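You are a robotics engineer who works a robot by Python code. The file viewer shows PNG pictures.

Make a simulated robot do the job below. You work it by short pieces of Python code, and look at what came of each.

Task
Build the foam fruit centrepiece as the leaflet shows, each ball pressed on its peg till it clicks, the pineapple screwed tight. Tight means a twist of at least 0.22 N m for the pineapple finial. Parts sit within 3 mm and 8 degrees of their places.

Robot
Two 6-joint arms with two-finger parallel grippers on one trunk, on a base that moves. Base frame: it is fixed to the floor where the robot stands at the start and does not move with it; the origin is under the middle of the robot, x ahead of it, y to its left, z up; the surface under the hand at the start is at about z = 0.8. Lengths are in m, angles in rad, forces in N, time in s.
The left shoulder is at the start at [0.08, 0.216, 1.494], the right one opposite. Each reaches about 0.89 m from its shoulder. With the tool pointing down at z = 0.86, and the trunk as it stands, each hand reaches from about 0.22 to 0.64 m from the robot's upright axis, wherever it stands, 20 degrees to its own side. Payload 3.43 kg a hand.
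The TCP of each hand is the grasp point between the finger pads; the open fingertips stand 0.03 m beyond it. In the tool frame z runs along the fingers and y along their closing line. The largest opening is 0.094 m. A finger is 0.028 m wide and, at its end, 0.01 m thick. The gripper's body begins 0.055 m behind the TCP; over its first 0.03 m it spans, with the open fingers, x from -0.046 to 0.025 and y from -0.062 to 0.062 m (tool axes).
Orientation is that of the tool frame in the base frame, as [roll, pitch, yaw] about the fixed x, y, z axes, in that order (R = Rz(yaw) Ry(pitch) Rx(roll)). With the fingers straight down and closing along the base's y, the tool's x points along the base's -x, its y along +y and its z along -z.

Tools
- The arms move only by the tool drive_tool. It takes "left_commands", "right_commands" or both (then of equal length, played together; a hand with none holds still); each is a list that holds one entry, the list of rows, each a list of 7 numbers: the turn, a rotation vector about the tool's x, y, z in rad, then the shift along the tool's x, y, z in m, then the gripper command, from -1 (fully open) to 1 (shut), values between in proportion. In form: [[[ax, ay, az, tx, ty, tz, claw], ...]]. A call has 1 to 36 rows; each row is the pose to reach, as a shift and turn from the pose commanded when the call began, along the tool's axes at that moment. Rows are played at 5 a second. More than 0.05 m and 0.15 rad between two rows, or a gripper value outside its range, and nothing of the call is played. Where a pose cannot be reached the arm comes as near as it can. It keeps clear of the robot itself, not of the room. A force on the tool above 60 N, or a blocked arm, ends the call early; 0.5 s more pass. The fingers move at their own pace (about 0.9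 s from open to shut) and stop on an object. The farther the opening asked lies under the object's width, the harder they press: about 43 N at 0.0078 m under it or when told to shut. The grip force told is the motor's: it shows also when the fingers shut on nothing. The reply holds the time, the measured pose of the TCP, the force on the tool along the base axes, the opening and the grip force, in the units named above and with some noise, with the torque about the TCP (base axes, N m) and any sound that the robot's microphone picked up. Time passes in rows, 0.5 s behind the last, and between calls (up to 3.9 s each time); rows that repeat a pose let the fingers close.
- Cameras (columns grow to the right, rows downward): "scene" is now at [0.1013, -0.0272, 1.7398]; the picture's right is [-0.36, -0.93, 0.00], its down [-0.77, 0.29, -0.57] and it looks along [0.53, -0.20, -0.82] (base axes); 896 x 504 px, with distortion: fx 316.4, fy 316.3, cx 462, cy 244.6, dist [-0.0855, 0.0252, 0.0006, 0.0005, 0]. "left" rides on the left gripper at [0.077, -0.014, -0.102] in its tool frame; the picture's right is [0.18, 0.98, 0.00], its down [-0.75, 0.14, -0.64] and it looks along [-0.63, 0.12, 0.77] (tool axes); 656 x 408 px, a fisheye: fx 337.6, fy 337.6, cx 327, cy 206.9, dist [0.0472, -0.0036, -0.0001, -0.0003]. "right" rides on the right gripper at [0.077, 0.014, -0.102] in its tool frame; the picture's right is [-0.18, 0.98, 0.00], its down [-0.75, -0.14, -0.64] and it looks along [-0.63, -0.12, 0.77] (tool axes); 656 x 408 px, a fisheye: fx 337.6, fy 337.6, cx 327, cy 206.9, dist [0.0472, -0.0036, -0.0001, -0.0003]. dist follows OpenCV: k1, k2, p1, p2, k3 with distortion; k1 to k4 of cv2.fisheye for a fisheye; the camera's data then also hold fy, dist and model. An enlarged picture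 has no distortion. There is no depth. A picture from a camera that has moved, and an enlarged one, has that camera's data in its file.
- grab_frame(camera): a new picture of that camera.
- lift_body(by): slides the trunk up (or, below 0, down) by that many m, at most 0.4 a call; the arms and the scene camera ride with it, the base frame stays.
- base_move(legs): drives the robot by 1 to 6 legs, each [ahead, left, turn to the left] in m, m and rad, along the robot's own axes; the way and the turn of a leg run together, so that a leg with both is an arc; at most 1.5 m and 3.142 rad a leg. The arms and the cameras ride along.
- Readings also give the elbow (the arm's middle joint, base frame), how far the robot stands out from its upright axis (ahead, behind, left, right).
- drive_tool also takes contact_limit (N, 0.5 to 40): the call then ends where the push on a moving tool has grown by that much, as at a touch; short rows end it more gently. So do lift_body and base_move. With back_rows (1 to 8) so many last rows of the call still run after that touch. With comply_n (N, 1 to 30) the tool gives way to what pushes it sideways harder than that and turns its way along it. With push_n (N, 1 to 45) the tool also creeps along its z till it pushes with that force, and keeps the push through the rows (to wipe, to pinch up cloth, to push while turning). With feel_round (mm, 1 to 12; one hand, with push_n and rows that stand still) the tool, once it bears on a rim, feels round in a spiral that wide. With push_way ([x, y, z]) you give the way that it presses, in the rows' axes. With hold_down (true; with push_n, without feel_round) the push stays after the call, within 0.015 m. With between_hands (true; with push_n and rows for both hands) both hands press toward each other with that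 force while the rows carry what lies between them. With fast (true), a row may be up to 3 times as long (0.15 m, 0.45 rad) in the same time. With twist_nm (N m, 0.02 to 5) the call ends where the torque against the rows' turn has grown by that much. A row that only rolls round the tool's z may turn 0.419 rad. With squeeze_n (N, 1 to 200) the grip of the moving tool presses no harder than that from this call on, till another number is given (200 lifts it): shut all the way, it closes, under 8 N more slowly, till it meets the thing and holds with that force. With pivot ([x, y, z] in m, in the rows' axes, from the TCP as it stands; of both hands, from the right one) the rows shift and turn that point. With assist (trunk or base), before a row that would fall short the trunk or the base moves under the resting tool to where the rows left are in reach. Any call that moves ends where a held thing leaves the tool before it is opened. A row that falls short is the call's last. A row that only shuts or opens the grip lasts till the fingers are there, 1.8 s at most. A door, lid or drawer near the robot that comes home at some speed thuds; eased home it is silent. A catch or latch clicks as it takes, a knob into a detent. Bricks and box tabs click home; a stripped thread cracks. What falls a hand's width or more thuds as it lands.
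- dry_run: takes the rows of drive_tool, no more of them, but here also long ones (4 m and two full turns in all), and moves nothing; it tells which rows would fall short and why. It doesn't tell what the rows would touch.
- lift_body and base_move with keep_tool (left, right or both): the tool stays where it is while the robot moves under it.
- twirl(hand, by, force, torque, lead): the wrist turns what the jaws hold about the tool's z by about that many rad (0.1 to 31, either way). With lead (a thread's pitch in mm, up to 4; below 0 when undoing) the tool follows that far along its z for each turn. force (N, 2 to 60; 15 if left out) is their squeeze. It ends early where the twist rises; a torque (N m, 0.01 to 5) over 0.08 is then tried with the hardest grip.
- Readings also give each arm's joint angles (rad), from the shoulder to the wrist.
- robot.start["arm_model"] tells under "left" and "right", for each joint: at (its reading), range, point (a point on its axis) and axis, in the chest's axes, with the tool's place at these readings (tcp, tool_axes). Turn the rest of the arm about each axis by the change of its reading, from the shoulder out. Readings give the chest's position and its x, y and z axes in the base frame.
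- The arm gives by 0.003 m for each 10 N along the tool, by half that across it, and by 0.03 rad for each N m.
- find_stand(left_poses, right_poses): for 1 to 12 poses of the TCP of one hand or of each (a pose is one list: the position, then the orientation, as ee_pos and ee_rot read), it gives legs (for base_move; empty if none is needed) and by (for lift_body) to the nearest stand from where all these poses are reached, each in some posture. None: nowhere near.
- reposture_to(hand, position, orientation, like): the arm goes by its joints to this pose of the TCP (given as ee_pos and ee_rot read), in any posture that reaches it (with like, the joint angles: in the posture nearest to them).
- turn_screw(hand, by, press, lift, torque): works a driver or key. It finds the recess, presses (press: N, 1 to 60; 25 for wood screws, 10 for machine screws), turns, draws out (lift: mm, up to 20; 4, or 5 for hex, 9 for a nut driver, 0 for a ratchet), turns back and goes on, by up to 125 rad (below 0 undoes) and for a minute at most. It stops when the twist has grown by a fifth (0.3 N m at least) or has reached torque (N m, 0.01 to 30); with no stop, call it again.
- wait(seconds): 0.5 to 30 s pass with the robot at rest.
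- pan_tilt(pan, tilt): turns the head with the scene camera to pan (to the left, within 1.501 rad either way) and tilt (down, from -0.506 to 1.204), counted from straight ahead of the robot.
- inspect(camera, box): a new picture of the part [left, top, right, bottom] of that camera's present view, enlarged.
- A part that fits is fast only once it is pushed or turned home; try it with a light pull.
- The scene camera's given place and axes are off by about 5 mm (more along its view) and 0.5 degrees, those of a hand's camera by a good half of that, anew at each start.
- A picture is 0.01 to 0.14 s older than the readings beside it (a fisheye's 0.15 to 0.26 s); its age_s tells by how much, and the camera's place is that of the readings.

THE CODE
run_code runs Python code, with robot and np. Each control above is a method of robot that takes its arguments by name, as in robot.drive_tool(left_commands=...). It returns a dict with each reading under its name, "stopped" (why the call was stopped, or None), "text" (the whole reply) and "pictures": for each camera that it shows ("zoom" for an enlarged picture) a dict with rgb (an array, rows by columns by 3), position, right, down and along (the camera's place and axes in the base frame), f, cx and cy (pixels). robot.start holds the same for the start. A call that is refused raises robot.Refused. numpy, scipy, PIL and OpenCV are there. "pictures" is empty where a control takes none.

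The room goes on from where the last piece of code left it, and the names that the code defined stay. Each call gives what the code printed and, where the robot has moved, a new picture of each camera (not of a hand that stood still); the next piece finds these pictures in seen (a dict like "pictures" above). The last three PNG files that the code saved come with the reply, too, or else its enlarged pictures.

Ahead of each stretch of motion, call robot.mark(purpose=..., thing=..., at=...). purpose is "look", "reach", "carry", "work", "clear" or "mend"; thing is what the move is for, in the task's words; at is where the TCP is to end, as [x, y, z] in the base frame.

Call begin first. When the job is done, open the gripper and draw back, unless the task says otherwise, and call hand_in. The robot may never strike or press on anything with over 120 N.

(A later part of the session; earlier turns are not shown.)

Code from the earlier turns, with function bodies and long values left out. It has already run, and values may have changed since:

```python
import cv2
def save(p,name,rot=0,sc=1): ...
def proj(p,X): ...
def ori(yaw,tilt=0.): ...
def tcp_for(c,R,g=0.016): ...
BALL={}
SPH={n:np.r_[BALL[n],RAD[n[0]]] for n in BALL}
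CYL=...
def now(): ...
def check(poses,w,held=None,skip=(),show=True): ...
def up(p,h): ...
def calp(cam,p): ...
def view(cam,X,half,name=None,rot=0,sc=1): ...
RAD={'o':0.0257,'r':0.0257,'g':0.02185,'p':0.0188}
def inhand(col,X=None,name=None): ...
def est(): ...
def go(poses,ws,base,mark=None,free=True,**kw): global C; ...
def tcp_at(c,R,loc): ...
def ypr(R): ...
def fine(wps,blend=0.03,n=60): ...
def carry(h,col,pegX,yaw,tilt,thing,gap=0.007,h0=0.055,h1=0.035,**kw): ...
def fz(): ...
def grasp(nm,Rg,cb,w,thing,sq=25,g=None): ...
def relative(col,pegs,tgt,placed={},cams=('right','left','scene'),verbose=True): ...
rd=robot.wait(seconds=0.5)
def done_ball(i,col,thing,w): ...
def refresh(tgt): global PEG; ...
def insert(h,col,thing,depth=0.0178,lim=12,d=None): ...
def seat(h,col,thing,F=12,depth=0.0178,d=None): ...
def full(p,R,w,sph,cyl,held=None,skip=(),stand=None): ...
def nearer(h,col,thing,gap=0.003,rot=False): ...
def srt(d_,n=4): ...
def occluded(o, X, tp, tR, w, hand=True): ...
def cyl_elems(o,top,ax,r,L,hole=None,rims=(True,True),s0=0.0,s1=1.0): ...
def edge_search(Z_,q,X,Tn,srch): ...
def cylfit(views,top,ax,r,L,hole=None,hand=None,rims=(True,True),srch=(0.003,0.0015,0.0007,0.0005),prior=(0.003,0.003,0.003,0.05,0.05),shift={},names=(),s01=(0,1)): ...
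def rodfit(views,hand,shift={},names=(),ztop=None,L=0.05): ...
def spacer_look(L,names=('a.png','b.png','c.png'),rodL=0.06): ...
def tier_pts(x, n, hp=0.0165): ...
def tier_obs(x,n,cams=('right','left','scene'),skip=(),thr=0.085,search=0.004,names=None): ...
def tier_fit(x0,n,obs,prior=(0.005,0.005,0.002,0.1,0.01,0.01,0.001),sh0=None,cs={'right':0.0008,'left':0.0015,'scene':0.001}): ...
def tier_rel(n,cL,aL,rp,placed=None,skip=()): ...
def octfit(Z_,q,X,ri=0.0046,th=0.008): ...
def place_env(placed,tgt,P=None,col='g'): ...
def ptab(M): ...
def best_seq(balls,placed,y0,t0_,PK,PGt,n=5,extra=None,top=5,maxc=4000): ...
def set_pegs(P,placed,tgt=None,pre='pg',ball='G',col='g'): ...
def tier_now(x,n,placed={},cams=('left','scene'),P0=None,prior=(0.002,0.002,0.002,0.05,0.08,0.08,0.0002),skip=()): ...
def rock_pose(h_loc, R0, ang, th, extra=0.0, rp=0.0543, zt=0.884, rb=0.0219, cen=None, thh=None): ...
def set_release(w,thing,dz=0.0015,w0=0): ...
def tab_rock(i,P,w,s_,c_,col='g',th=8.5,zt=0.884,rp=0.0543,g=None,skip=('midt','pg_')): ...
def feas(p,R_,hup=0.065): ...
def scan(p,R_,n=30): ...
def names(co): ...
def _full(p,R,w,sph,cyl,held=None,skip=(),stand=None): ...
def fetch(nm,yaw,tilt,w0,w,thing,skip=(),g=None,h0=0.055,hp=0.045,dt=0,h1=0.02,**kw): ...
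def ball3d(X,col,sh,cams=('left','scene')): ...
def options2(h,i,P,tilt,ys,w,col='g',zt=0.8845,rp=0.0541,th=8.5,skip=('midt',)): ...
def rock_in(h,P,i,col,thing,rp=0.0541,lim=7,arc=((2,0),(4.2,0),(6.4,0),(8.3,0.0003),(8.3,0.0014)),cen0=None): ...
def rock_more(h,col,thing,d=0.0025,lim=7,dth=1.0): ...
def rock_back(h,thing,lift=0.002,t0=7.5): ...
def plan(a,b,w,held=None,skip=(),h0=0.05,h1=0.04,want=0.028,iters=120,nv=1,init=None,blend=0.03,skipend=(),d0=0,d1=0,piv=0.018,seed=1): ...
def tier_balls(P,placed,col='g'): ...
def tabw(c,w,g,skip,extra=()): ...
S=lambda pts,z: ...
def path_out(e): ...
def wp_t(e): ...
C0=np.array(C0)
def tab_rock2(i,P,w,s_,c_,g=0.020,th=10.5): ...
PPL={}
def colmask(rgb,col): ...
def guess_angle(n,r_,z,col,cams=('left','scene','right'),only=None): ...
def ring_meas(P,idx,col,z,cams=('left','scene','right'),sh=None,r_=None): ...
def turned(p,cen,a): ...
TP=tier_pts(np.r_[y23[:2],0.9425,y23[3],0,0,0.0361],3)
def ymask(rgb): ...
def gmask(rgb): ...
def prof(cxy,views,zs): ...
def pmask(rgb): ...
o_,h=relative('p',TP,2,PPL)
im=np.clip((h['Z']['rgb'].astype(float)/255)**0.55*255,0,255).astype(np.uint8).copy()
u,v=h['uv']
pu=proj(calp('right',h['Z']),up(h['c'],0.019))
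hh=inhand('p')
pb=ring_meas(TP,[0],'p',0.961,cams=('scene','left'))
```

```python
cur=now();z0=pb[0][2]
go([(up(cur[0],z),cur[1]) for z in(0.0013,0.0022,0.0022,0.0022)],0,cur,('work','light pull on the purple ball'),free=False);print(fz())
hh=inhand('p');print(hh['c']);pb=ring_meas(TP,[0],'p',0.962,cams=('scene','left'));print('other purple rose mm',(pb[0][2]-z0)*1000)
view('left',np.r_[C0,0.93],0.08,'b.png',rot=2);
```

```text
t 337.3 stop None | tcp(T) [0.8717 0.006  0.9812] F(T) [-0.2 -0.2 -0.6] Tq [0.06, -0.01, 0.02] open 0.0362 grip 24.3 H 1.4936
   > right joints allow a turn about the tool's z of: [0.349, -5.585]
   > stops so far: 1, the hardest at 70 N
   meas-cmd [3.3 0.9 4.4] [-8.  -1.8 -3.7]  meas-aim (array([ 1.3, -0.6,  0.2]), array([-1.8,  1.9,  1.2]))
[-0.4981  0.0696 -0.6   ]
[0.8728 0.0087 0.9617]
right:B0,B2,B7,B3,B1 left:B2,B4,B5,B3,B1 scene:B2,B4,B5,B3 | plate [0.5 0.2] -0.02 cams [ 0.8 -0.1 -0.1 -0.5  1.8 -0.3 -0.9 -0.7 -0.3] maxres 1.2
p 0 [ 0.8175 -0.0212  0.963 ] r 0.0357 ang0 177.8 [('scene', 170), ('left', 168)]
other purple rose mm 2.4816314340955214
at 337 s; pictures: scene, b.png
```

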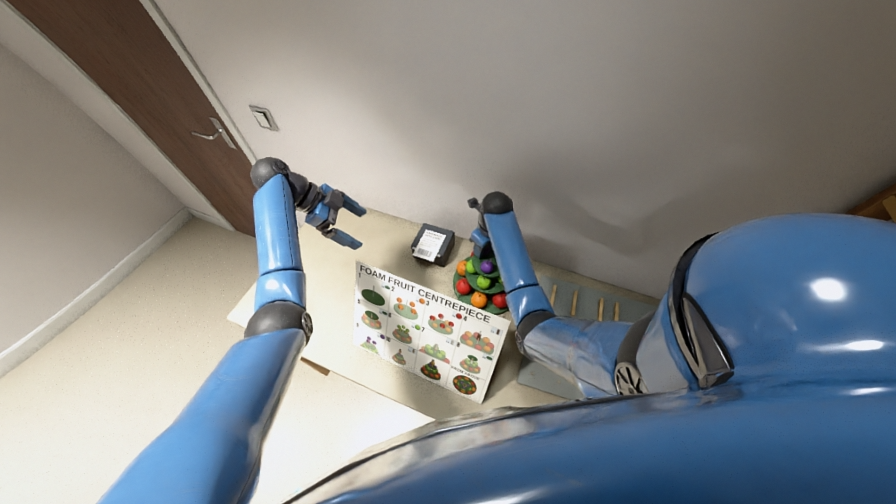

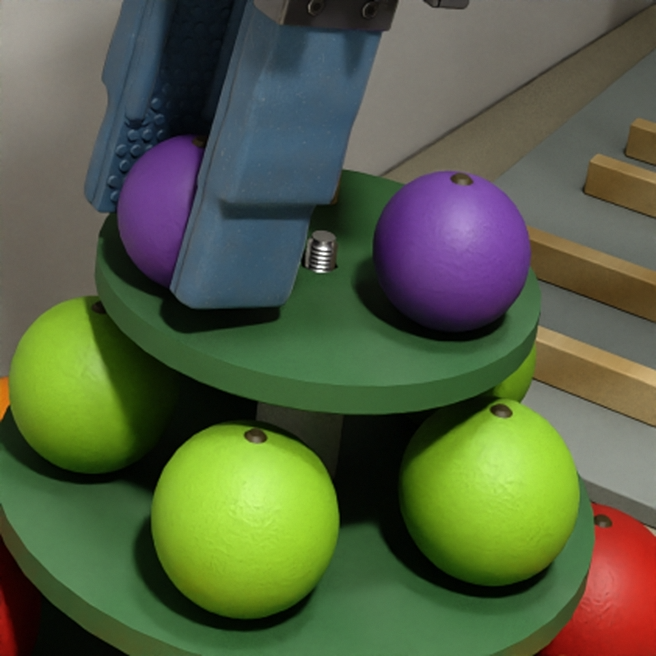

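```python
import inspect as _i
print(now())
```

```text
(array([0.8713, 0.0068, 0.9812]), array([[ 0.4341,  0.8962,  0.0913],
       [ 0.8872, -0.4429,  0.1291],
       [ 0.1562,  0.025 , -0.9874]]))
at 337 s; pictures: none, as the robot has not moved
```

```python
set_release(0.048,'purple ball',dz=0.0022)
print(now()[0], srt(full(*now(),0.048,SPH,CYL)))
```

```text
meas-cmd [2.5 1.  5.5] [-6.8 -2.6 -3.7]  meas-aim (array([-0.9,  0.1,  1.1]), array([ 1.2, -0.9,  0.1]))
released 0.0484 [-0.2  0.6 -0.3] None
[0.8704 0.0069 0.9801] [(0.022, 'f:P2'), (0.024, 'f:topt'), (0.024, 'leaf'), (0.035, 'f:white')]
at 338 s; pictures: scene, right
```

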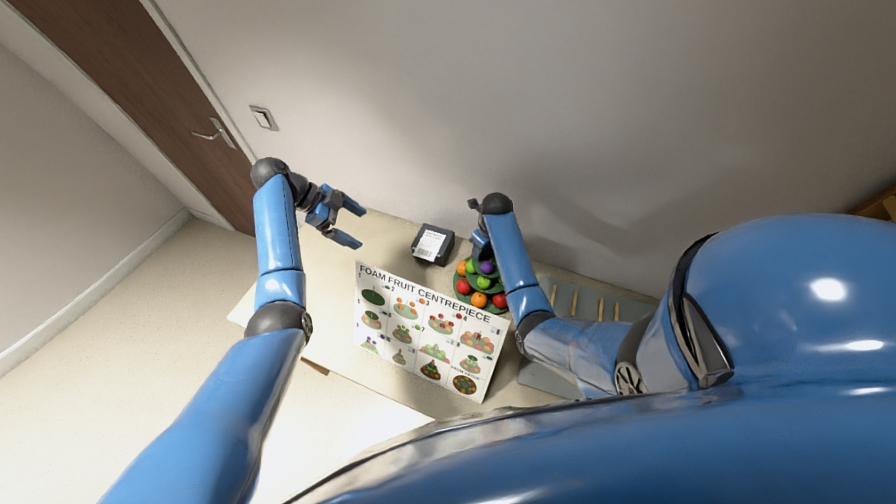

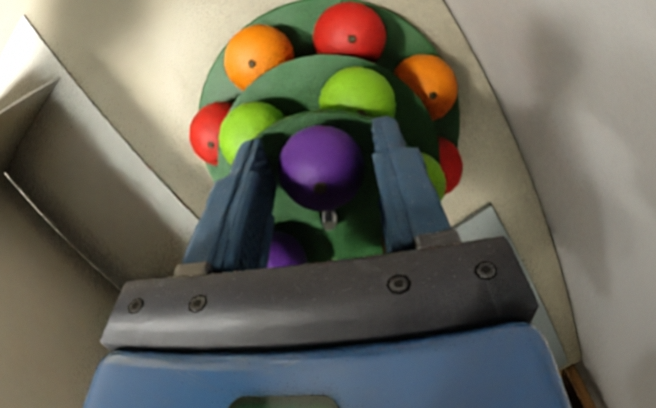

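```python
print(now()[0], rd['right_opening'])
m_=ring_meas(TP,[0,2],'p',0.9602)
print(BALL['p2'],SPH['P0'],SPH['P2'],SPH['p2'])
Rq=ori(np.radians(-40),np.radians(-20));pre=(up(tcp_for(BALL['p2'],Rq,0.020),0.04),Rq)
print(srt(full(*pre,0.056,SPH,CYL)));print(srt(full(tcp_for(BALL['p2'],Rq,0.0195),Rq,0.056,SPH,CYL)))
W_=plan(est(),pre,0.056,h0=0.06,h1=0.015,nv=2,iters=400,want=0.03)
print(check(fine(W_),0.056));print([ (w[0].round(3),np.degrees(ypr(w[1])).round(0)) for w in W_])
```

```text
[0.8704 0.0069 0.9801] 0.0484
right:B0,B2,B7,B3,B1 left:B2,B4,B5,B3,B1 scene:B2,B4,B5,B3 | plate [0.3 0.3] -0.0 cams [ 0.7  0.1  0.4 -0.5  1.8 -0.3 -0.8 -0.8 -0.3] maxres 1.2
p 0 [ 0.8168 -0.0213  0.9602] r 0.0363 ang0 178.1 [('left', 170), ('scene', 170)]
p 2 [0.8715 0.0086 0.9605] r 0.0362 ang0 179.2 [('left', 84), ('scene', 57), ('right', 153)]
[ 0.6906 -0.312   0.8252] [ 0.8166 -0.0218  0.9602  0.0189] [0.8715 0.0082 0.9602 0.0189] [ 0.6906 -0.312   0.8252  0.0189]
[(0.029, 'self'), (0.053, 'f:p2'), (0.06, 'q6'), (0.078, 'red')]
[(0.03, 'f:p2'), (0.038, 'self'), (0.068, 'h:p2'), (0.071, 'red')]
via [-0.015 -0.034 -0.009 -0.411  0.052  0.01   0.01  -0.005  0.426 -0.075] cost 0.663
clear (0.024, 'leaf') []
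0.024
[(array([0.87 , 0.007, 0.98 ]), array([-116.,   -9.])), (array([0.87 , 0.007, 1.04 ]), array([-116.,   -9.])), (array([ 0.797, -0.134,  0.984]), array([-114.,  -10.])), (array([ 0.764, -0.198,  0.941]), array([-41., -21.])), (array([ 0.696, -0.316,  0.899]), array([-40., -20.])), (array([ 0.696, -0.316,  0.884]), array([-40., -20.]))]
at 338 s; pictures: 6334_zoom.png, 6336_zoom.png, 6338_zoom.png
```

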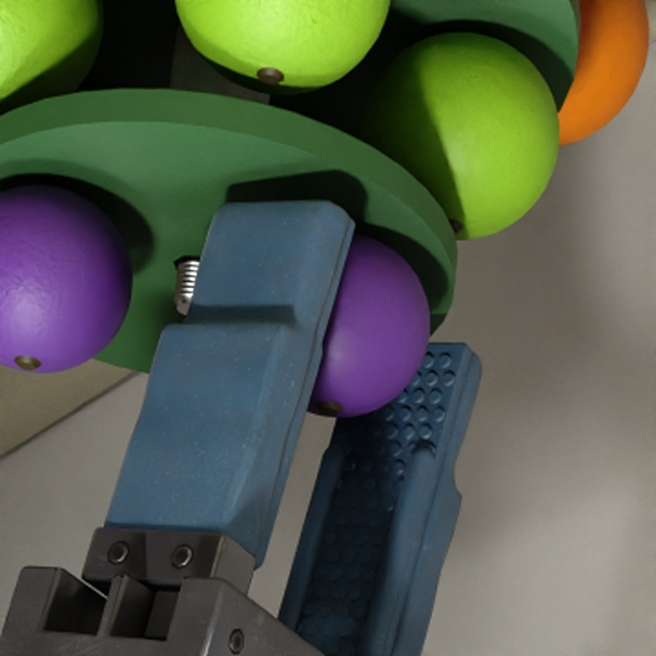

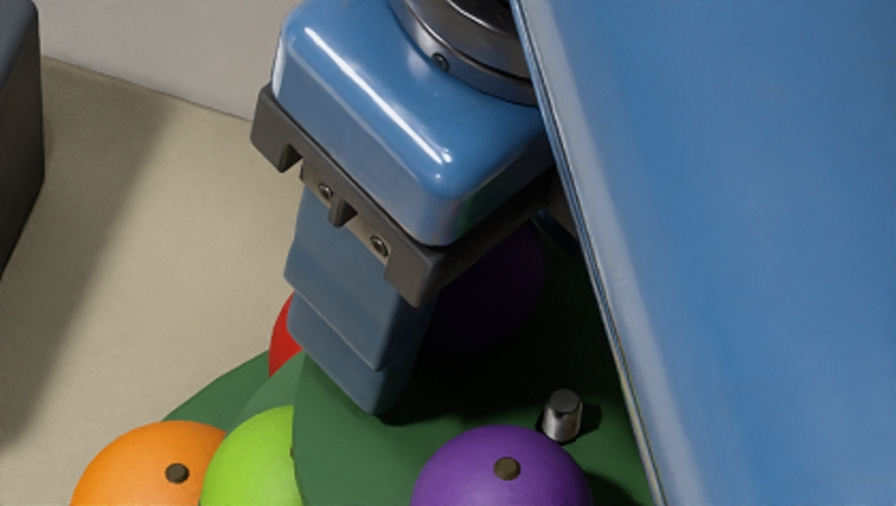

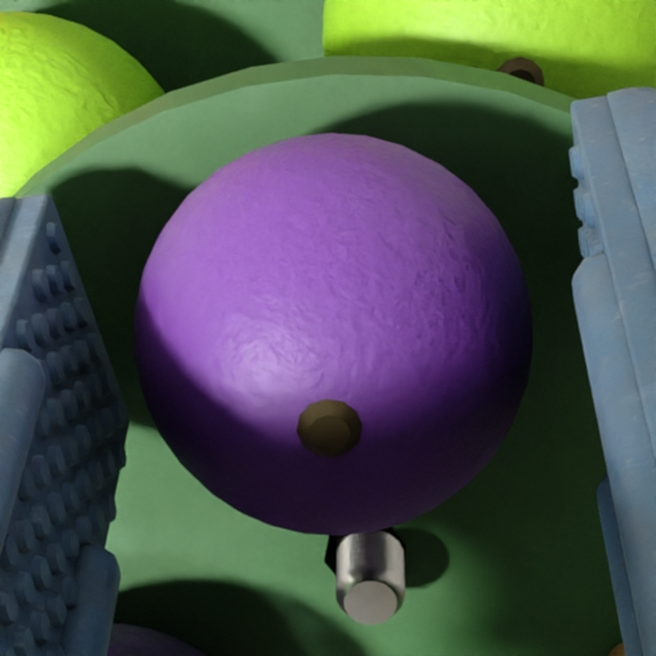

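```python
W_=plan(est(),pre,0.056,h0=0.06,h1=0.015,nv=1,iters=300,want=0.03)
c1=check(fine(W_),0.056);print(c1,[ (w[0].round(3),np.degrees(ypr(w[1])).round(0)) for w in W_])
kw=dict(nv=1,iters=300) if c1>=0.023 else dict(nv=2,iters=400)
Rg,cb=fetch('p2',-40,-20,0.048,0.056,'purple ball',h0=0.06,g=0.020,hp=0.04,h1=0.015,want=0.03,**kw)
print(cb,BALL['p2'])
```

```text
via [ 0.013  0.036  0.005  0.617 -0.081] cost 0.673
clear (0.024, 'leaf') []
0.024 [(array([0.87 , 0.007, 0.98 ]), array([-116.,   -9.])), (array([0.87 , 0.007, 1.04 ]), array([-116.,   -9.])), (array([ 0.796, -0.118,  0.974]), array([-43., -19.])), (array([ 0.696, -0.316,  0.899]), array([-40., -20.])), (array([ 0.696, -0.316,  0.884]), array([-40., -20.]))]
via [ 0.013  0.036  0.005  0.617 -0.081] cost 0.673
clear (0.022, 'f:P2') []
rows 22
t 342.8 stop None | tcp(T) [ 0.6974 -0.3188  0.8839] F(T) [0.5 0.4 0.4] Tq [0.0, 0.0, -0.01] open 0.0563 grip 0.0 H 1.4936
   > right joints allow a turn about the tool's z of: [2.443, -3.316]
   > stops so far: 1, the hardest at 70 N
   meas-cmd [ 3.7 -2.9  7.8] [-6.4 -4.3  8.9]  meas-aim (array([ 0.3, -2.2, -0.2]), array([0.8, 0.4, 7.1]))
p2 by size [ 0.6899 -0.312   0.827 ] by height [ 0.69   -0.3123  0.8252] prior [ 0.6906 -0.312   0.8252] n 175 dot [ 0.69   -0.3122  0.8443]
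[ 0.6899 -0.3121  0.8261] [ 0.6906 -0.312   0.8252]
at 343 s; pictures: scene, right, a.png
```

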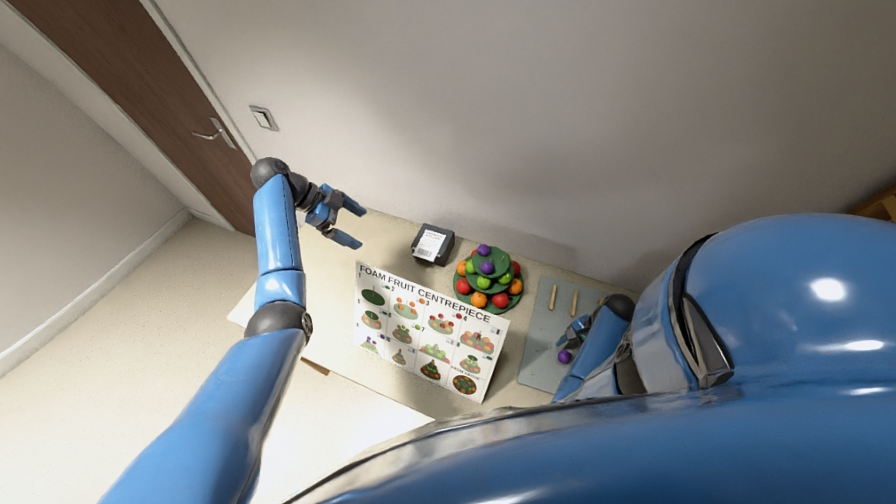

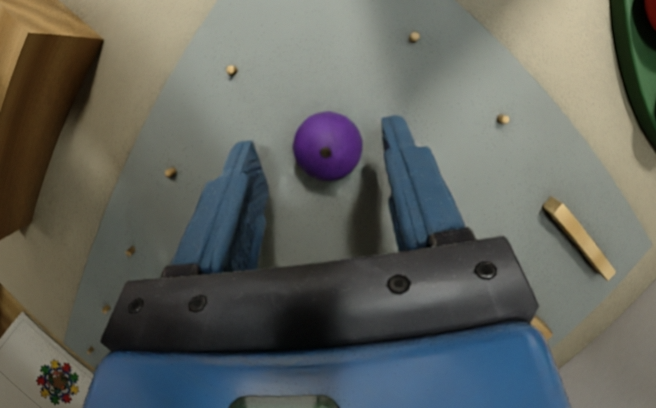

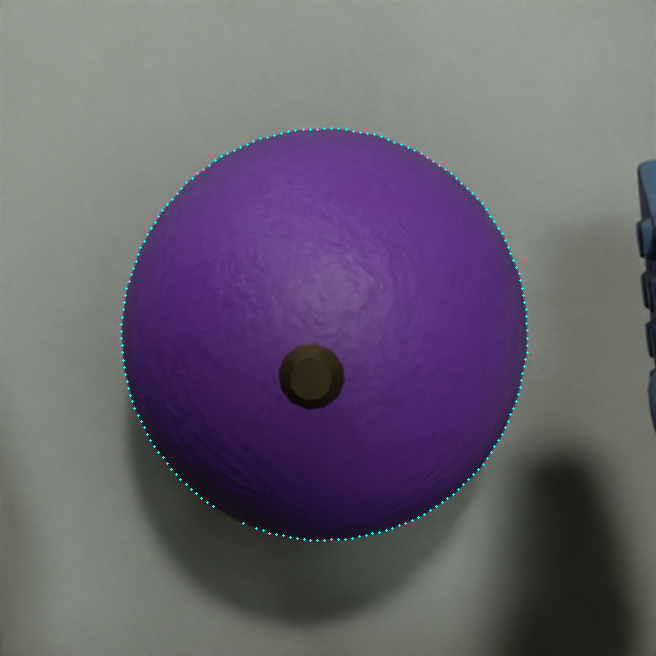

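```python
m_=ring_meas(TP,[0,2],'p',0.9602,cams=('left','scene'))
o_,_=relative(None,TP,1,PPL)
print({i:o_['move'](TP[i]).round(4) for i in TP})
set_pegs(TP,PPL,1,pre='tp',ball='P',col='p')
for k_ in ('P0','P2'): SPH[k_][2]=0.9602
loc=np.array([0,0,0.0195])
for yaw in (-85,-75,-62,-50,-40):
  for tilt in (-20,-15,-10,-5):
    Rp=ori(np.radians(yaw),np.radians(tilt))
    print(yaw,tilt,[srt(full(tcp_at(up(TP[1],z),Rp,loc),Rp,0.05,{k:v for k,v in SPH.items() if k!='p2'},CYL))[:3] for z in (0.001,0.06)])
```

```text
right: left:B2,B4,B5,B3,B1 scene:B6,B2,B4,B7,B5,B3 | plate [-0.6  0.1] 0.05 cams [ 0.   0.   0.   0.1  1.9  0.  -0.2 -0.8  0.4] maxres 1.3
p 0 [ 0.8156 -0.0212  0.9603] r 0.0365 ang0 177.8 [('left', 171), ('scene', 165)]
p 2 [0.8708 0.0082 0.9604] r 0.0361 ang0 178.8 [('left', 169), ('scene', 155)]
right: left:1,B0,B2 scene:1,B0,B2 | plate [-0.6 -0.2] -0.47 cams [ 0.  -0.   0.   0.3  0.6 -0.8 -0.3 -0.3 -0.2] maxres 0.5
{0: array([ 0.8163, -0.0216,  0.959 ]), 1: array([ 0.8694, -0.0545,  0.959 ]), 2: array([0.8713, 0.008 , 0.959 ])}
-85 -20 [[(0.02, 'f:topt'), (0.026, 'f:P0'), (0.026, 'f:rod')], [(0.058, 'leaf'), (0.066, 'q6'), (0.071, 'wall')]]
-85 -15 [[(0.022, 'f:topt'), (0.026, 'f:rod'), (0.028, 'f:P0')], [(0.053, 'leaf'), (0.056, 'q6'), (0.072, 'wall')]]
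-85 -10 [[(0.024, 'f:topt'), (0.026, 'f:rod'), (0.029, 'f:P0')], [(0.047, 'q6'), (0.048, 'leaf'), (0.072, 'f:rod')]]
-85 -5 [[(0.026, 'f:topt'), (0.027, 'f:rod'), (0.029, 'f:white')], [(0.038, 'q6'), (0.043, 'leaf'), (0.071, 'f:rod')]]
-75 -20 [[(0.02, 'f:topt'), (0.031, 'f:rod'), (0.034, 'f:P0')], [(0.052, 'q6'), (0.058, 'leaf'), (0.063, 'wall')]]
-75 -15 [[(0.022, 'f:topt'), (0.031, 'f:rod'), (0.033, 'f:white')], [(0.046, 'q6'), (0.053, 'leaf'), (0.065, 'wall')]]
-75 -10 [[(0.024, 'f:topt'), (0.031, 'f:rod'), (0.033, 'f:white')], [(0.041, 'q6'), (0.048, 'leaf'), (0.067, 'wall')]]
-75 -5 [[(0.026, 'f:topt'), (0.032, 'f:rod'), (0.032, 'f:white')], [(0.035, 'q6'), (0.043, 'leaf'), (0.069, 'wall')]]
-62 -20 [[(0.02, 'f:topt'), (0.037, 'f:rod'), (0.039, 'f:white')], [(0.036, 'q6'), (0.056, 'wall'), (0.059, 'leaf')]]
-62 -15 [[(0.022, 'f:topt'), (0.038, 'f:rod'), (0.038, 'f:white')], [(0.034, 'q6'), (0.053, 'leaf'), (0.06, 'wall')]]
-62 -10 [[(0.024, 'f:topt'), (0.037, 'f:white'), (0.038, 'f:rod')], [(0.032, 'q6'), (0.048, 'leaf'), (0.063, 'wall')]]
-62 -5 [[(0.026, 'f:topt'), (0.037, 'f:white'), (0.037, 'leaf')], [(0.031, 'q6'), (0.043, 'leaf'), (0.067, 'wall')]]
-50 -20 [[(0.02, 'f:topt'), (0.032, 'f:rod'), (0.035, 'f:white')], [(0.022, 'q6'), (0.045, 'wall'), (0.059, 'leaf')]]
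-50 -15 [[(0.022, 'f:topt'), (0.032, 'f:rod'), (0.034, 'f:white')], [(0.023, 'q6'), (0.054, 'leaf'), (0.057, 'wall')]]
-50 -10 [[(0.024, 'f:topt'), (0.033, 'f:rod'), (0.033, 'f:white')], [(0.025, 'q6'), (0.049, 'leaf'), (0.063, 'wall')]]
-50 -5 [[(0.026, 'f:topt'), (0.033, 'f:rod'), (0.033, 'f:white')], [(0.027, 'q6'), (0.044, 'leaf'), (0.068, 'wall')]]
-40 -20 [[(0.02, 'f:topt'), (0.027, 'f:rod'), (0.028, 'f:P2')], [(0.011, 'q6'), (0.035, 'wall'), (0.059, 'leaf')]]
-40 -15 [[(0.022, 'f:topt'), (0.027, 'f:rod'), (0.029, 'f:P2')], [(0.015, 'q6'), (0.049, 'wall'), (0.053, 'leaf')]]
-40 -10 [[(0.024, 'f:topt'), (0.028, 'f:rod'), (0.03, 'f:white')], [(0.019, 'q6'), (0.049, 'leaf'), (0.064, 'wall')]]
-40 -5 [[(0.026, 'f:topt'), (0.028, 'f:rod'), (0.03, 'f:white')], [(0.024, 'q6'), (0.044, 'leaf'), (0.071, 'wall')]]
at 343 s; pictures: 6406_zoom.png, 6408_zoom.png, 6410_zoom.png
```

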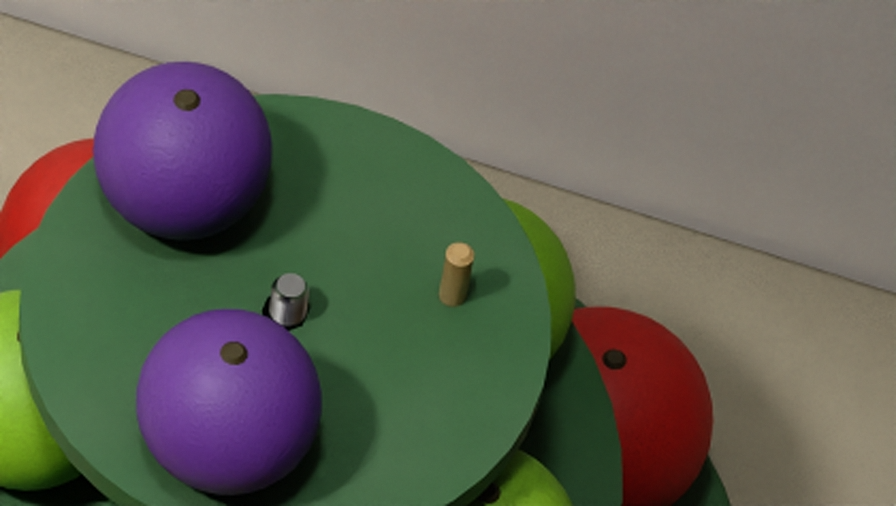

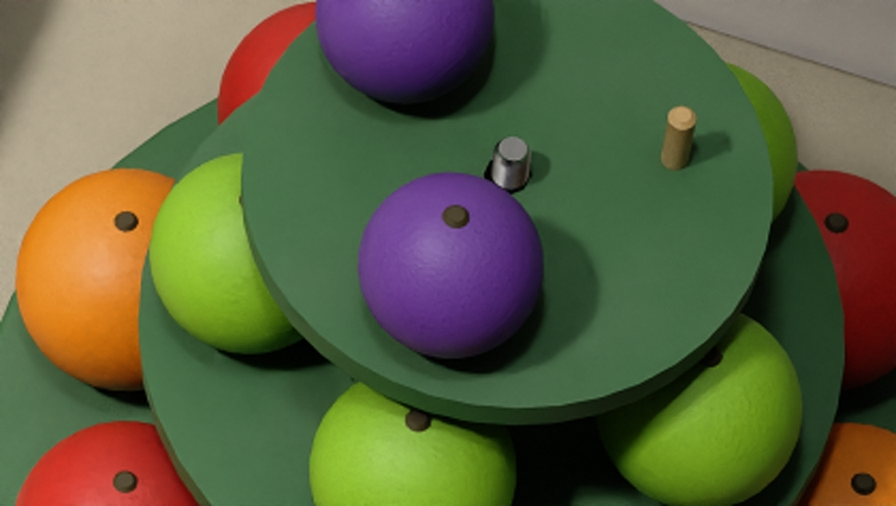

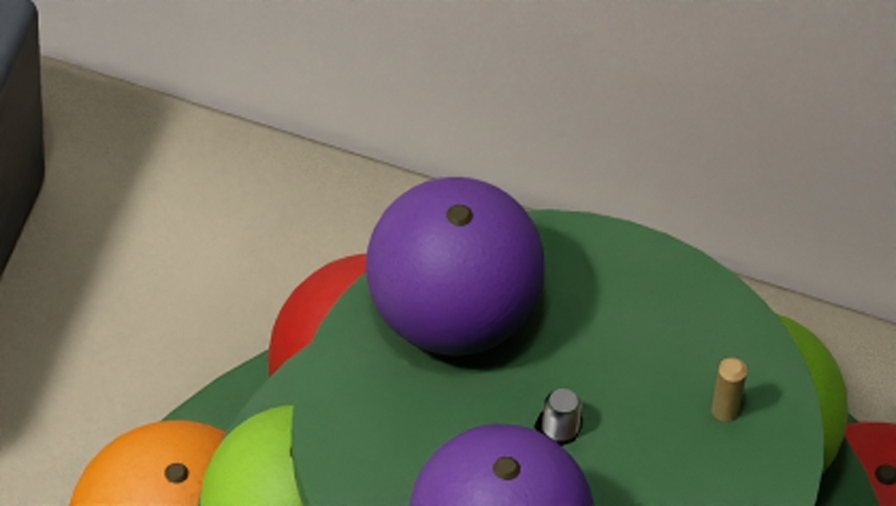

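```python
for i in TP: TP[i]=o_['move'](TP[i])
set_pegs(TP,PPL,1,pre='tp',ball='P',col='p')
for k_ in ('P0','P2'): SPH[k_][2]=0.9602
S2={k:v for k,v in SPH.items() if k!='p2'}
for tilt in (-20,-17,-14):
    Rg_=ori(np.radians(-40),np.radians(tilt));print('grasp',tilt,srt(full(tcp_for(cb,Rg_,0.0195),Rg_,0.056,S2,CYL))[:3],srt(full(up(tcp_for(cb,Rg_,0.0195),0.05),Rg_,0.056,S2,CYL))[:3])
    for yaw in (-70,-62):
        R0=ori(np.radians(yaw),np.radians(tilt));ang=np.radians(-61.6);er=np.array([np.cos(ang),np.sin(ang)])
        K=dict(rp=0.0361,zt=0.959-0.0165,rb=RAD['p'],cen=TP[1][:2]-0.0361*er)
        for t,e in ((0,0),(10.3,0.0032)):
            p_=rock_pose(loc,R0,ang,np.radians(t),e,**K);print('   ',yaw,t,p_[0].round(3),srt(full(*p_,0.05,S2,CYL,skip=('topt',))))
```

```text
grasp -20 [(0.037, 'self'), (0.071, 'red'), (0.088, 'h:bars')] [(0.027, 'self'), (0.05, 'q6'), (0.08, 'red')]
    -70 0 [ 0.872 -0.061  0.98 ] [(0.034, 'f:rod'), (0.037, 'f:white'), (0.04, 'f:P0'), (0.051, 'f:G1')]
    -70 10.3 [ 0.875 -0.067  0.97 ] [(0.031, 'f:G2'), (0.035, 'f:G1'), (0.035, 'f:rod'), (0.035, 'f:white')]
    -62 0 [ 0.873 -0.06   0.98 ] [(0.038, 'f:rod'), (0.04, 'f:white'), (0.049, 'f:P0'), (0.05, 'f:P2')]
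    -62 10.3 [ 0.876 -0.066  0.97 ] [(0.032, 'f:G2'), (0.035, 'f:G1'), (0.038, 'f:white'), (0.039, 'f:rod')]
grasp -17 [(0.027, 'self'), (0.072, 'red'), (0.091, 'h:bars')] [(0.018, 'self'), (0.062, 'q6'), (0.083, 'red')]
    -70 0 [ 0.871 -0.06   0.98 ] [(0.034, 'f:rod'), (0.037, 'f:white'), (0.041, 'f:P0'), (0.05, 'leaf')]
    -70 10.3 [ 0.875 -0.066  0.971] [(0.032, 'f:G2'), (0.035, 'f:G1'), (0.035, 'f:white'), (0.036, 'f:rod')]
    -62 0 [ 0.872 -0.06   0.98 ] [(0.038, 'f:rod'), (0.039, 'f:white'), (0.05, 'f:P0'), (0.051, 'f:P2')]
    -62 10.3 [ 0.875 -0.066  0.971] [(0.033, 'f:G2'), (0.036, 'f:G1'), (0.037, 'f:white'), (0.039, 'f:rod')]
grasp -14 [(0.018, 'self'), (0.073, 'red'), (0.094, 'h:bars')] [(0.01, 'self'), (0.075, 'q6'), (0.085, 'red')]
    -70 0 [ 0.871 -0.059  0.98 ] [(0.034, 'f:rod'), (0.036, 'f:white'), (0.042, 'f:P0'), (0.046, 'leaf')]
    -70 10.3 [ 0.874 -0.065  0.971] [(0.033, 'f:G2'), (0.034, 'f:white'), (0.036, 'f:rod'), (0.037, 'f:G1')]
    -62 0 [ 0.872 -0.059  0.98 ] [(0.038, 'f:rod'), (0.039, 'f:white'), (0.047, 'leaf'), (0.051, 'f:P0')]
    -62 10.3 [ 0.875 -0.065  0.971] [(0.034, 'f:G2'), (0.037, 'f:G1'), (0.037, 'f:white'), (0.04, 'f:rod')]
at 343 s; pictures: none, as the robot has not moved
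```

```python
h=grasp('p2',Rg,cb,0.056,'purple ball',g=0.0195)
print(rd['right_opening'],SPH.keys())
```

```text
clear (0.03, 'self') []
t 345.5 stop None | tcp(T) [ 0.6978 -0.3159  0.844 ] F(T) [-0.6  0.   0.5] Tq [0.01, 0.02, 0.03] open 0.0365 grip 24.9 H 1.4936
   > right joints allow a turn about the tool's z of: [2.443, -3.316]
   > stops so far: 1, the hardest at 70 N
   meas-cmd [ 6.3 -2.5  6.5] [-2.3 -6.7  9.2]  meas-aim (array([ 2.4,  0.7, -1.3]), array([ 4.1, -2.3,  0.3]))
held [ 0.6917 -0.3108  0.8254] loc [ 0.9 -0.1 19.7] axis [ 0.0038 -0.0113  1.0052] 136
0.0365 dict_keys(['B6', 'B0', 'B2', 'B4', 'B7', 'B5', 'B3', 'B1', 'G3', 'G0', 'G1', 'G4', 'G2', 'P0', 'P2'])
at 346 s; pictures: scene, right, 6417_zoom.png
```

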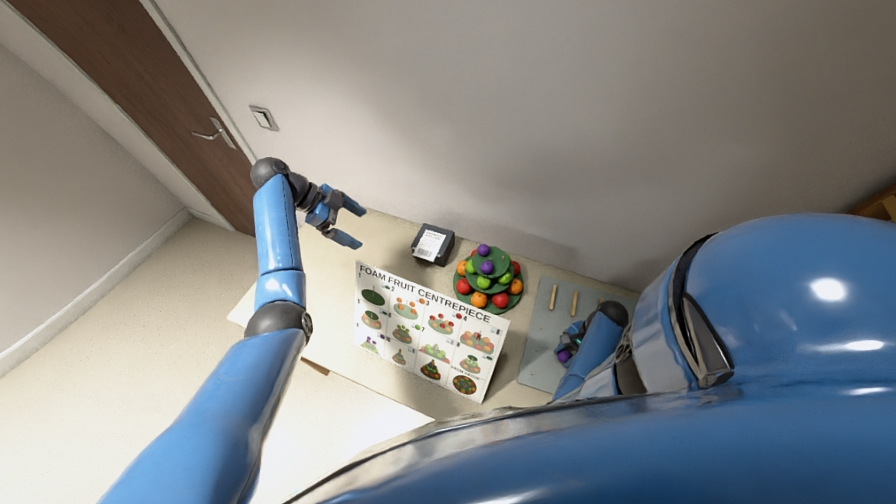

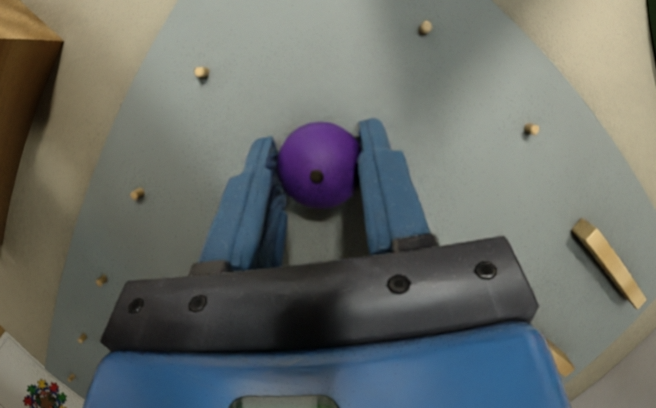

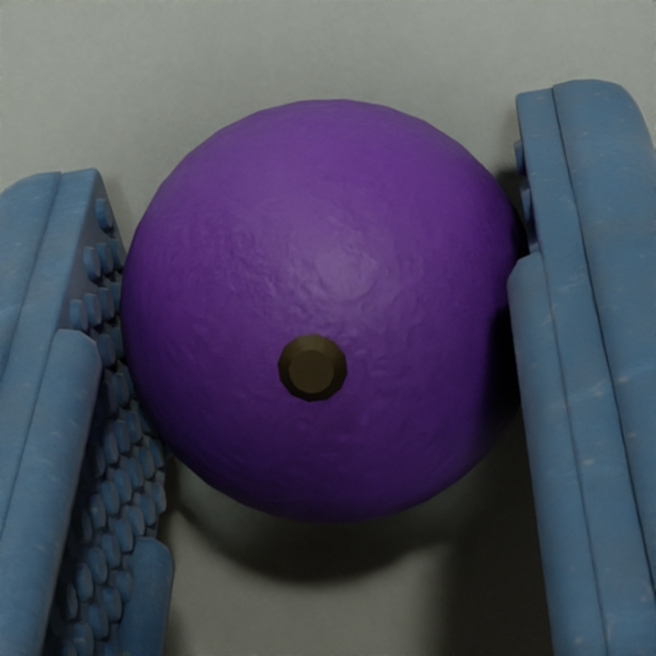

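```python
carry(h,'p',TP[1],-62,-20,'purple ball',gap=0.009,h0=0.05,h1=0.03,settle=2,minc=0.02,nv=2,iters=400,want=0.03)
o_,h=relative('p',TP,1,PPL)
view('right',h['c'],0.045,'a.png');view('left',TP[1],0.045,'b.png');view('scene',TP[1],0.05,'c.png')
```

```text
seat (0.02, 'f:topt')
via [-0.002 -0.035 -0.037  0.06  -0.055 -0.014 -0.033 -0.039  0.013 -0.025] cost 0.467
clear (0.029, 'self') []
rows 15
t 349.3 stop None | tcp(T) [ 0.8744 -0.0634  1.0055] F(T) [ 0.8  0.4 -0.2] Tq [0.0, 0.01, -0.02] open 0.0365 grip 25.8 H 1.4936
   > right joints allow a turn about the tool's z of: [1.396, -4.363]
   > stops so far: 1, the hardest at 70 N
   meas-cmd [ 2.5 -1.9  6.3] [-1.8 -4.1  6.2]  meas-aim (array([ 1.3, -3.2,  0. ]), array([4.8, 0.5, 3.7]))
right:B0,B2,held left:B0,B2,held scene:B0,B2,held | plate [-0.4 -0.3] -0.17 cams [-0.4 -0.3 -0.2  1.2  1.4 -1.  -0.1 -0.2 -0.1] maxres 0.9
off [ 2.1 -2.5] +- [0.5 0.4] gap 9.4 axis [ 0.018 -0.002] loc [ 0.8 -0.1 19.7]
at 349 s; pictures: scene, right, a.png, b.png, c.png
```

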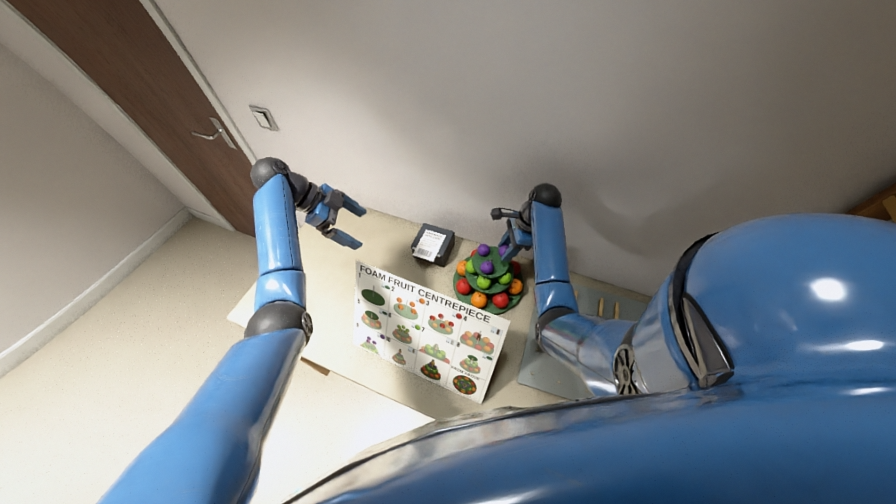

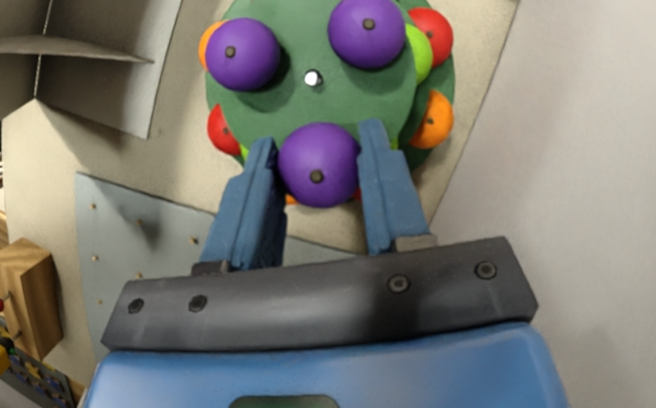

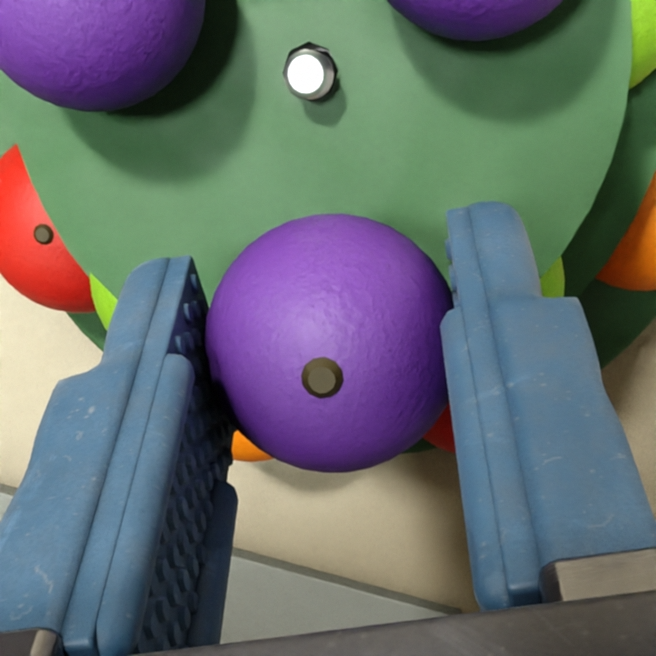

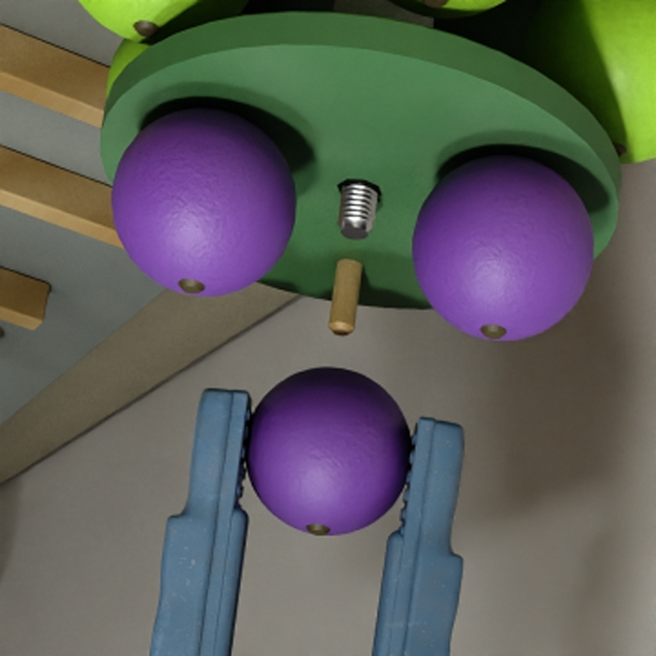

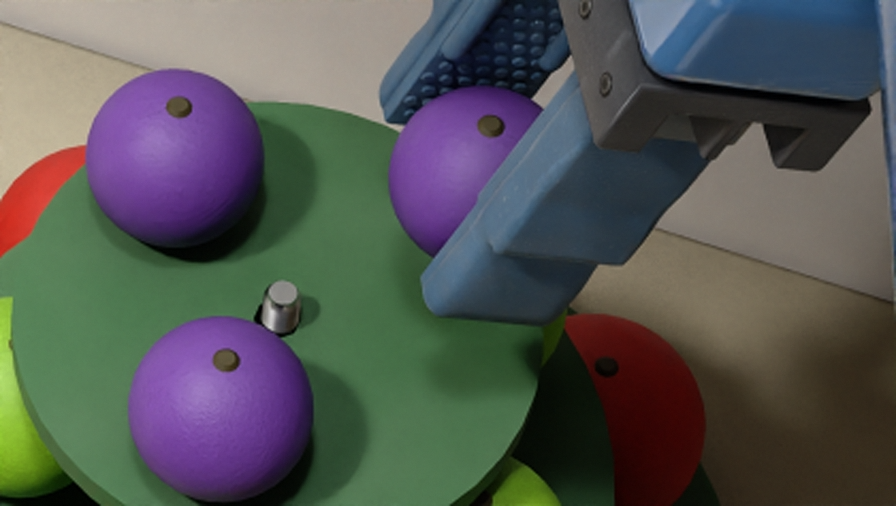

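```python
ok=rock_in(h,TP,1,'p','purple ball',rp=0.0361,arc=((2.5,0),(5,0),(7.5,0),(10,0.0005),(10.3,0.0018),(10.3,0.0032)))
print(ok)
view('left',TP[1],0.05,'b.png');view('scene',TP[1],0.06,'c.png')
```

```text
t 352.2 stop None | tcp(T) [ 0.8754 -0.0665  0.9729] F(T) [ 0.8 -1.5  1.6] Tq [0.0, 0.08, 0.02] open 0.0365 grip 25.0 H 1.4936
   > right joints allow a turn about the tool's z of: [1.571, -4.363]
   > heard: snap
   > stops so far: 1, the hardest at 70 N
   meas-cmd [ 2.6 -0.3  9.7] [ -4.5 -10.3   6.7]  meas-aim (array([-0.1,  1.7,  3.3]), array([-2.7, -6.3,  0.5]))
ball below level seat 4.9 loc [ 0.8 -0.  19.6] axis [ 0.077 -0.167  0.988] HEARD snap
True
at 352 s; pictures: scene, right, b.png, c.png
```

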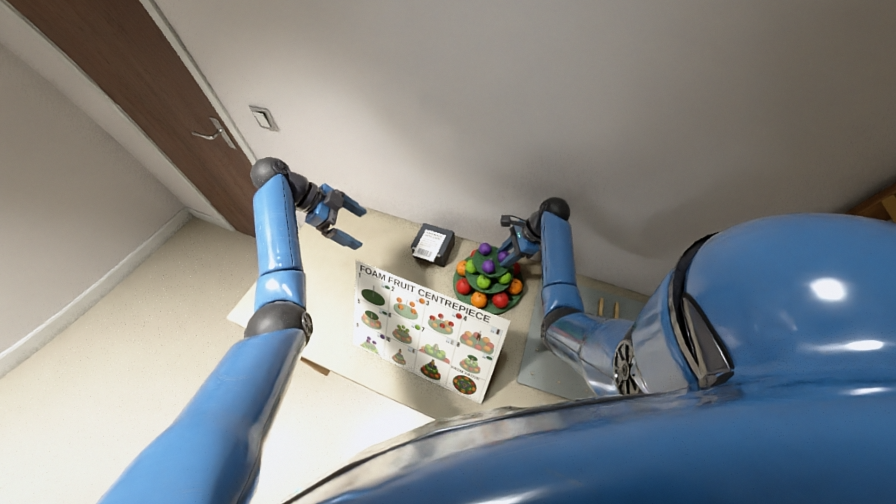

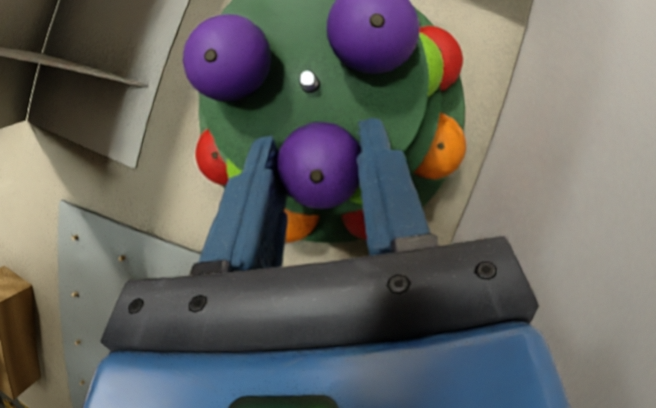

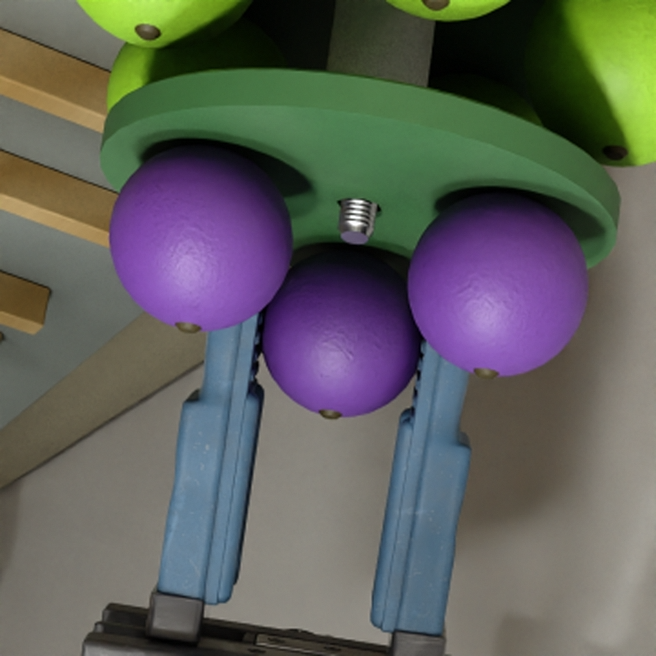

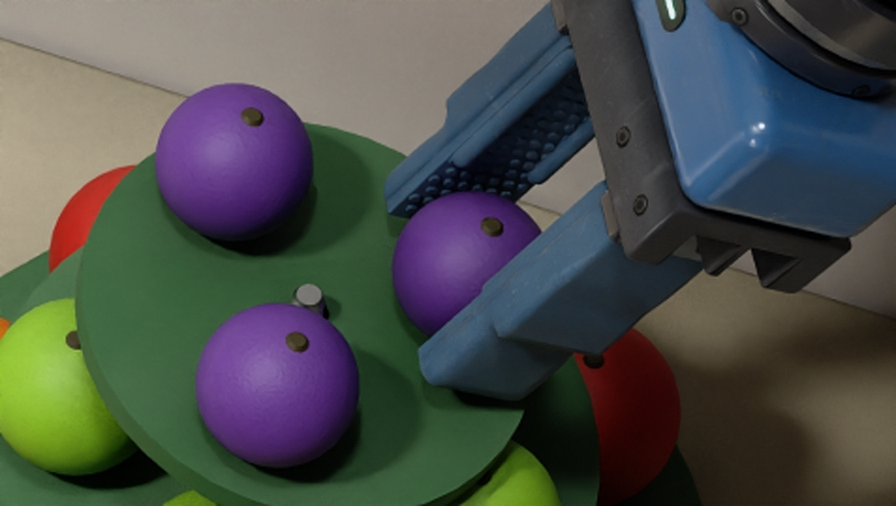

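```python
rock_back(h,'purple ball',t0=8.5,lift=0.0025)
m_=ring_meas(TP,[0,1,2],'p',0.962)
hh=inhand('p');print(hh['c'].round(4),(hh['loc']*1000).round(1))
view('left',TP[1],0.05,'b.png');view('scene',TP[1],0.06,'c.png')
```

```text
t 353.5 stop None | tcp(T) [ 0.8711 -0.0608  0.9795] F(T) [ 0.6  0.5 -1.2] Tq [0.0, -0.09, -0.06] open 0.0365 grip 24.7 H 1.494
   > right joints allow a turn about the tool's z of: [1.396, -4.363]
   > stops so far: 1, the hardest at 70 N
   meas-cmd [2.3 0.3 6.6] [-8.2 -4.4  0.1]  meas-aim (array([ 0. ,  0.2, -2.1]), array([-3.6,  5.9, -6.6]))
mean F [ 0.6  0.5 -1.2] 
right:B0,B5,B1 left:B2,B4,B5,B3,B1 scene:B6,B2,B4,B7,B5,B3 | plate [0.  0.2] -0.03 cams [ 0.4  0.2  0.6 -0.   1.9 -0.3 -0.6 -1.1  0.1] maxres 1.3
p 0 [ 0.8161 -0.0216  0.9609] r 0.0367 ang0 178.6 [('left', 166), ('scene', 163), ('right', 179)]
p 1 [ 0.8687 -0.0551  0.9608] r 0.0363 ang0 176.0 [('left', 111), ('scene', 91), ('right', 137)]
p 2 [0.8715 0.0071 0.9613] r 0.0351 ang0 177.7 [('left', 170), ('scene', 157), ('right', 148)]
[ 0.8686 -0.055   0.9612] [ 0.9 -0.  19.6]
at 354 s; pictures: scene, right, b.png, c.png
```

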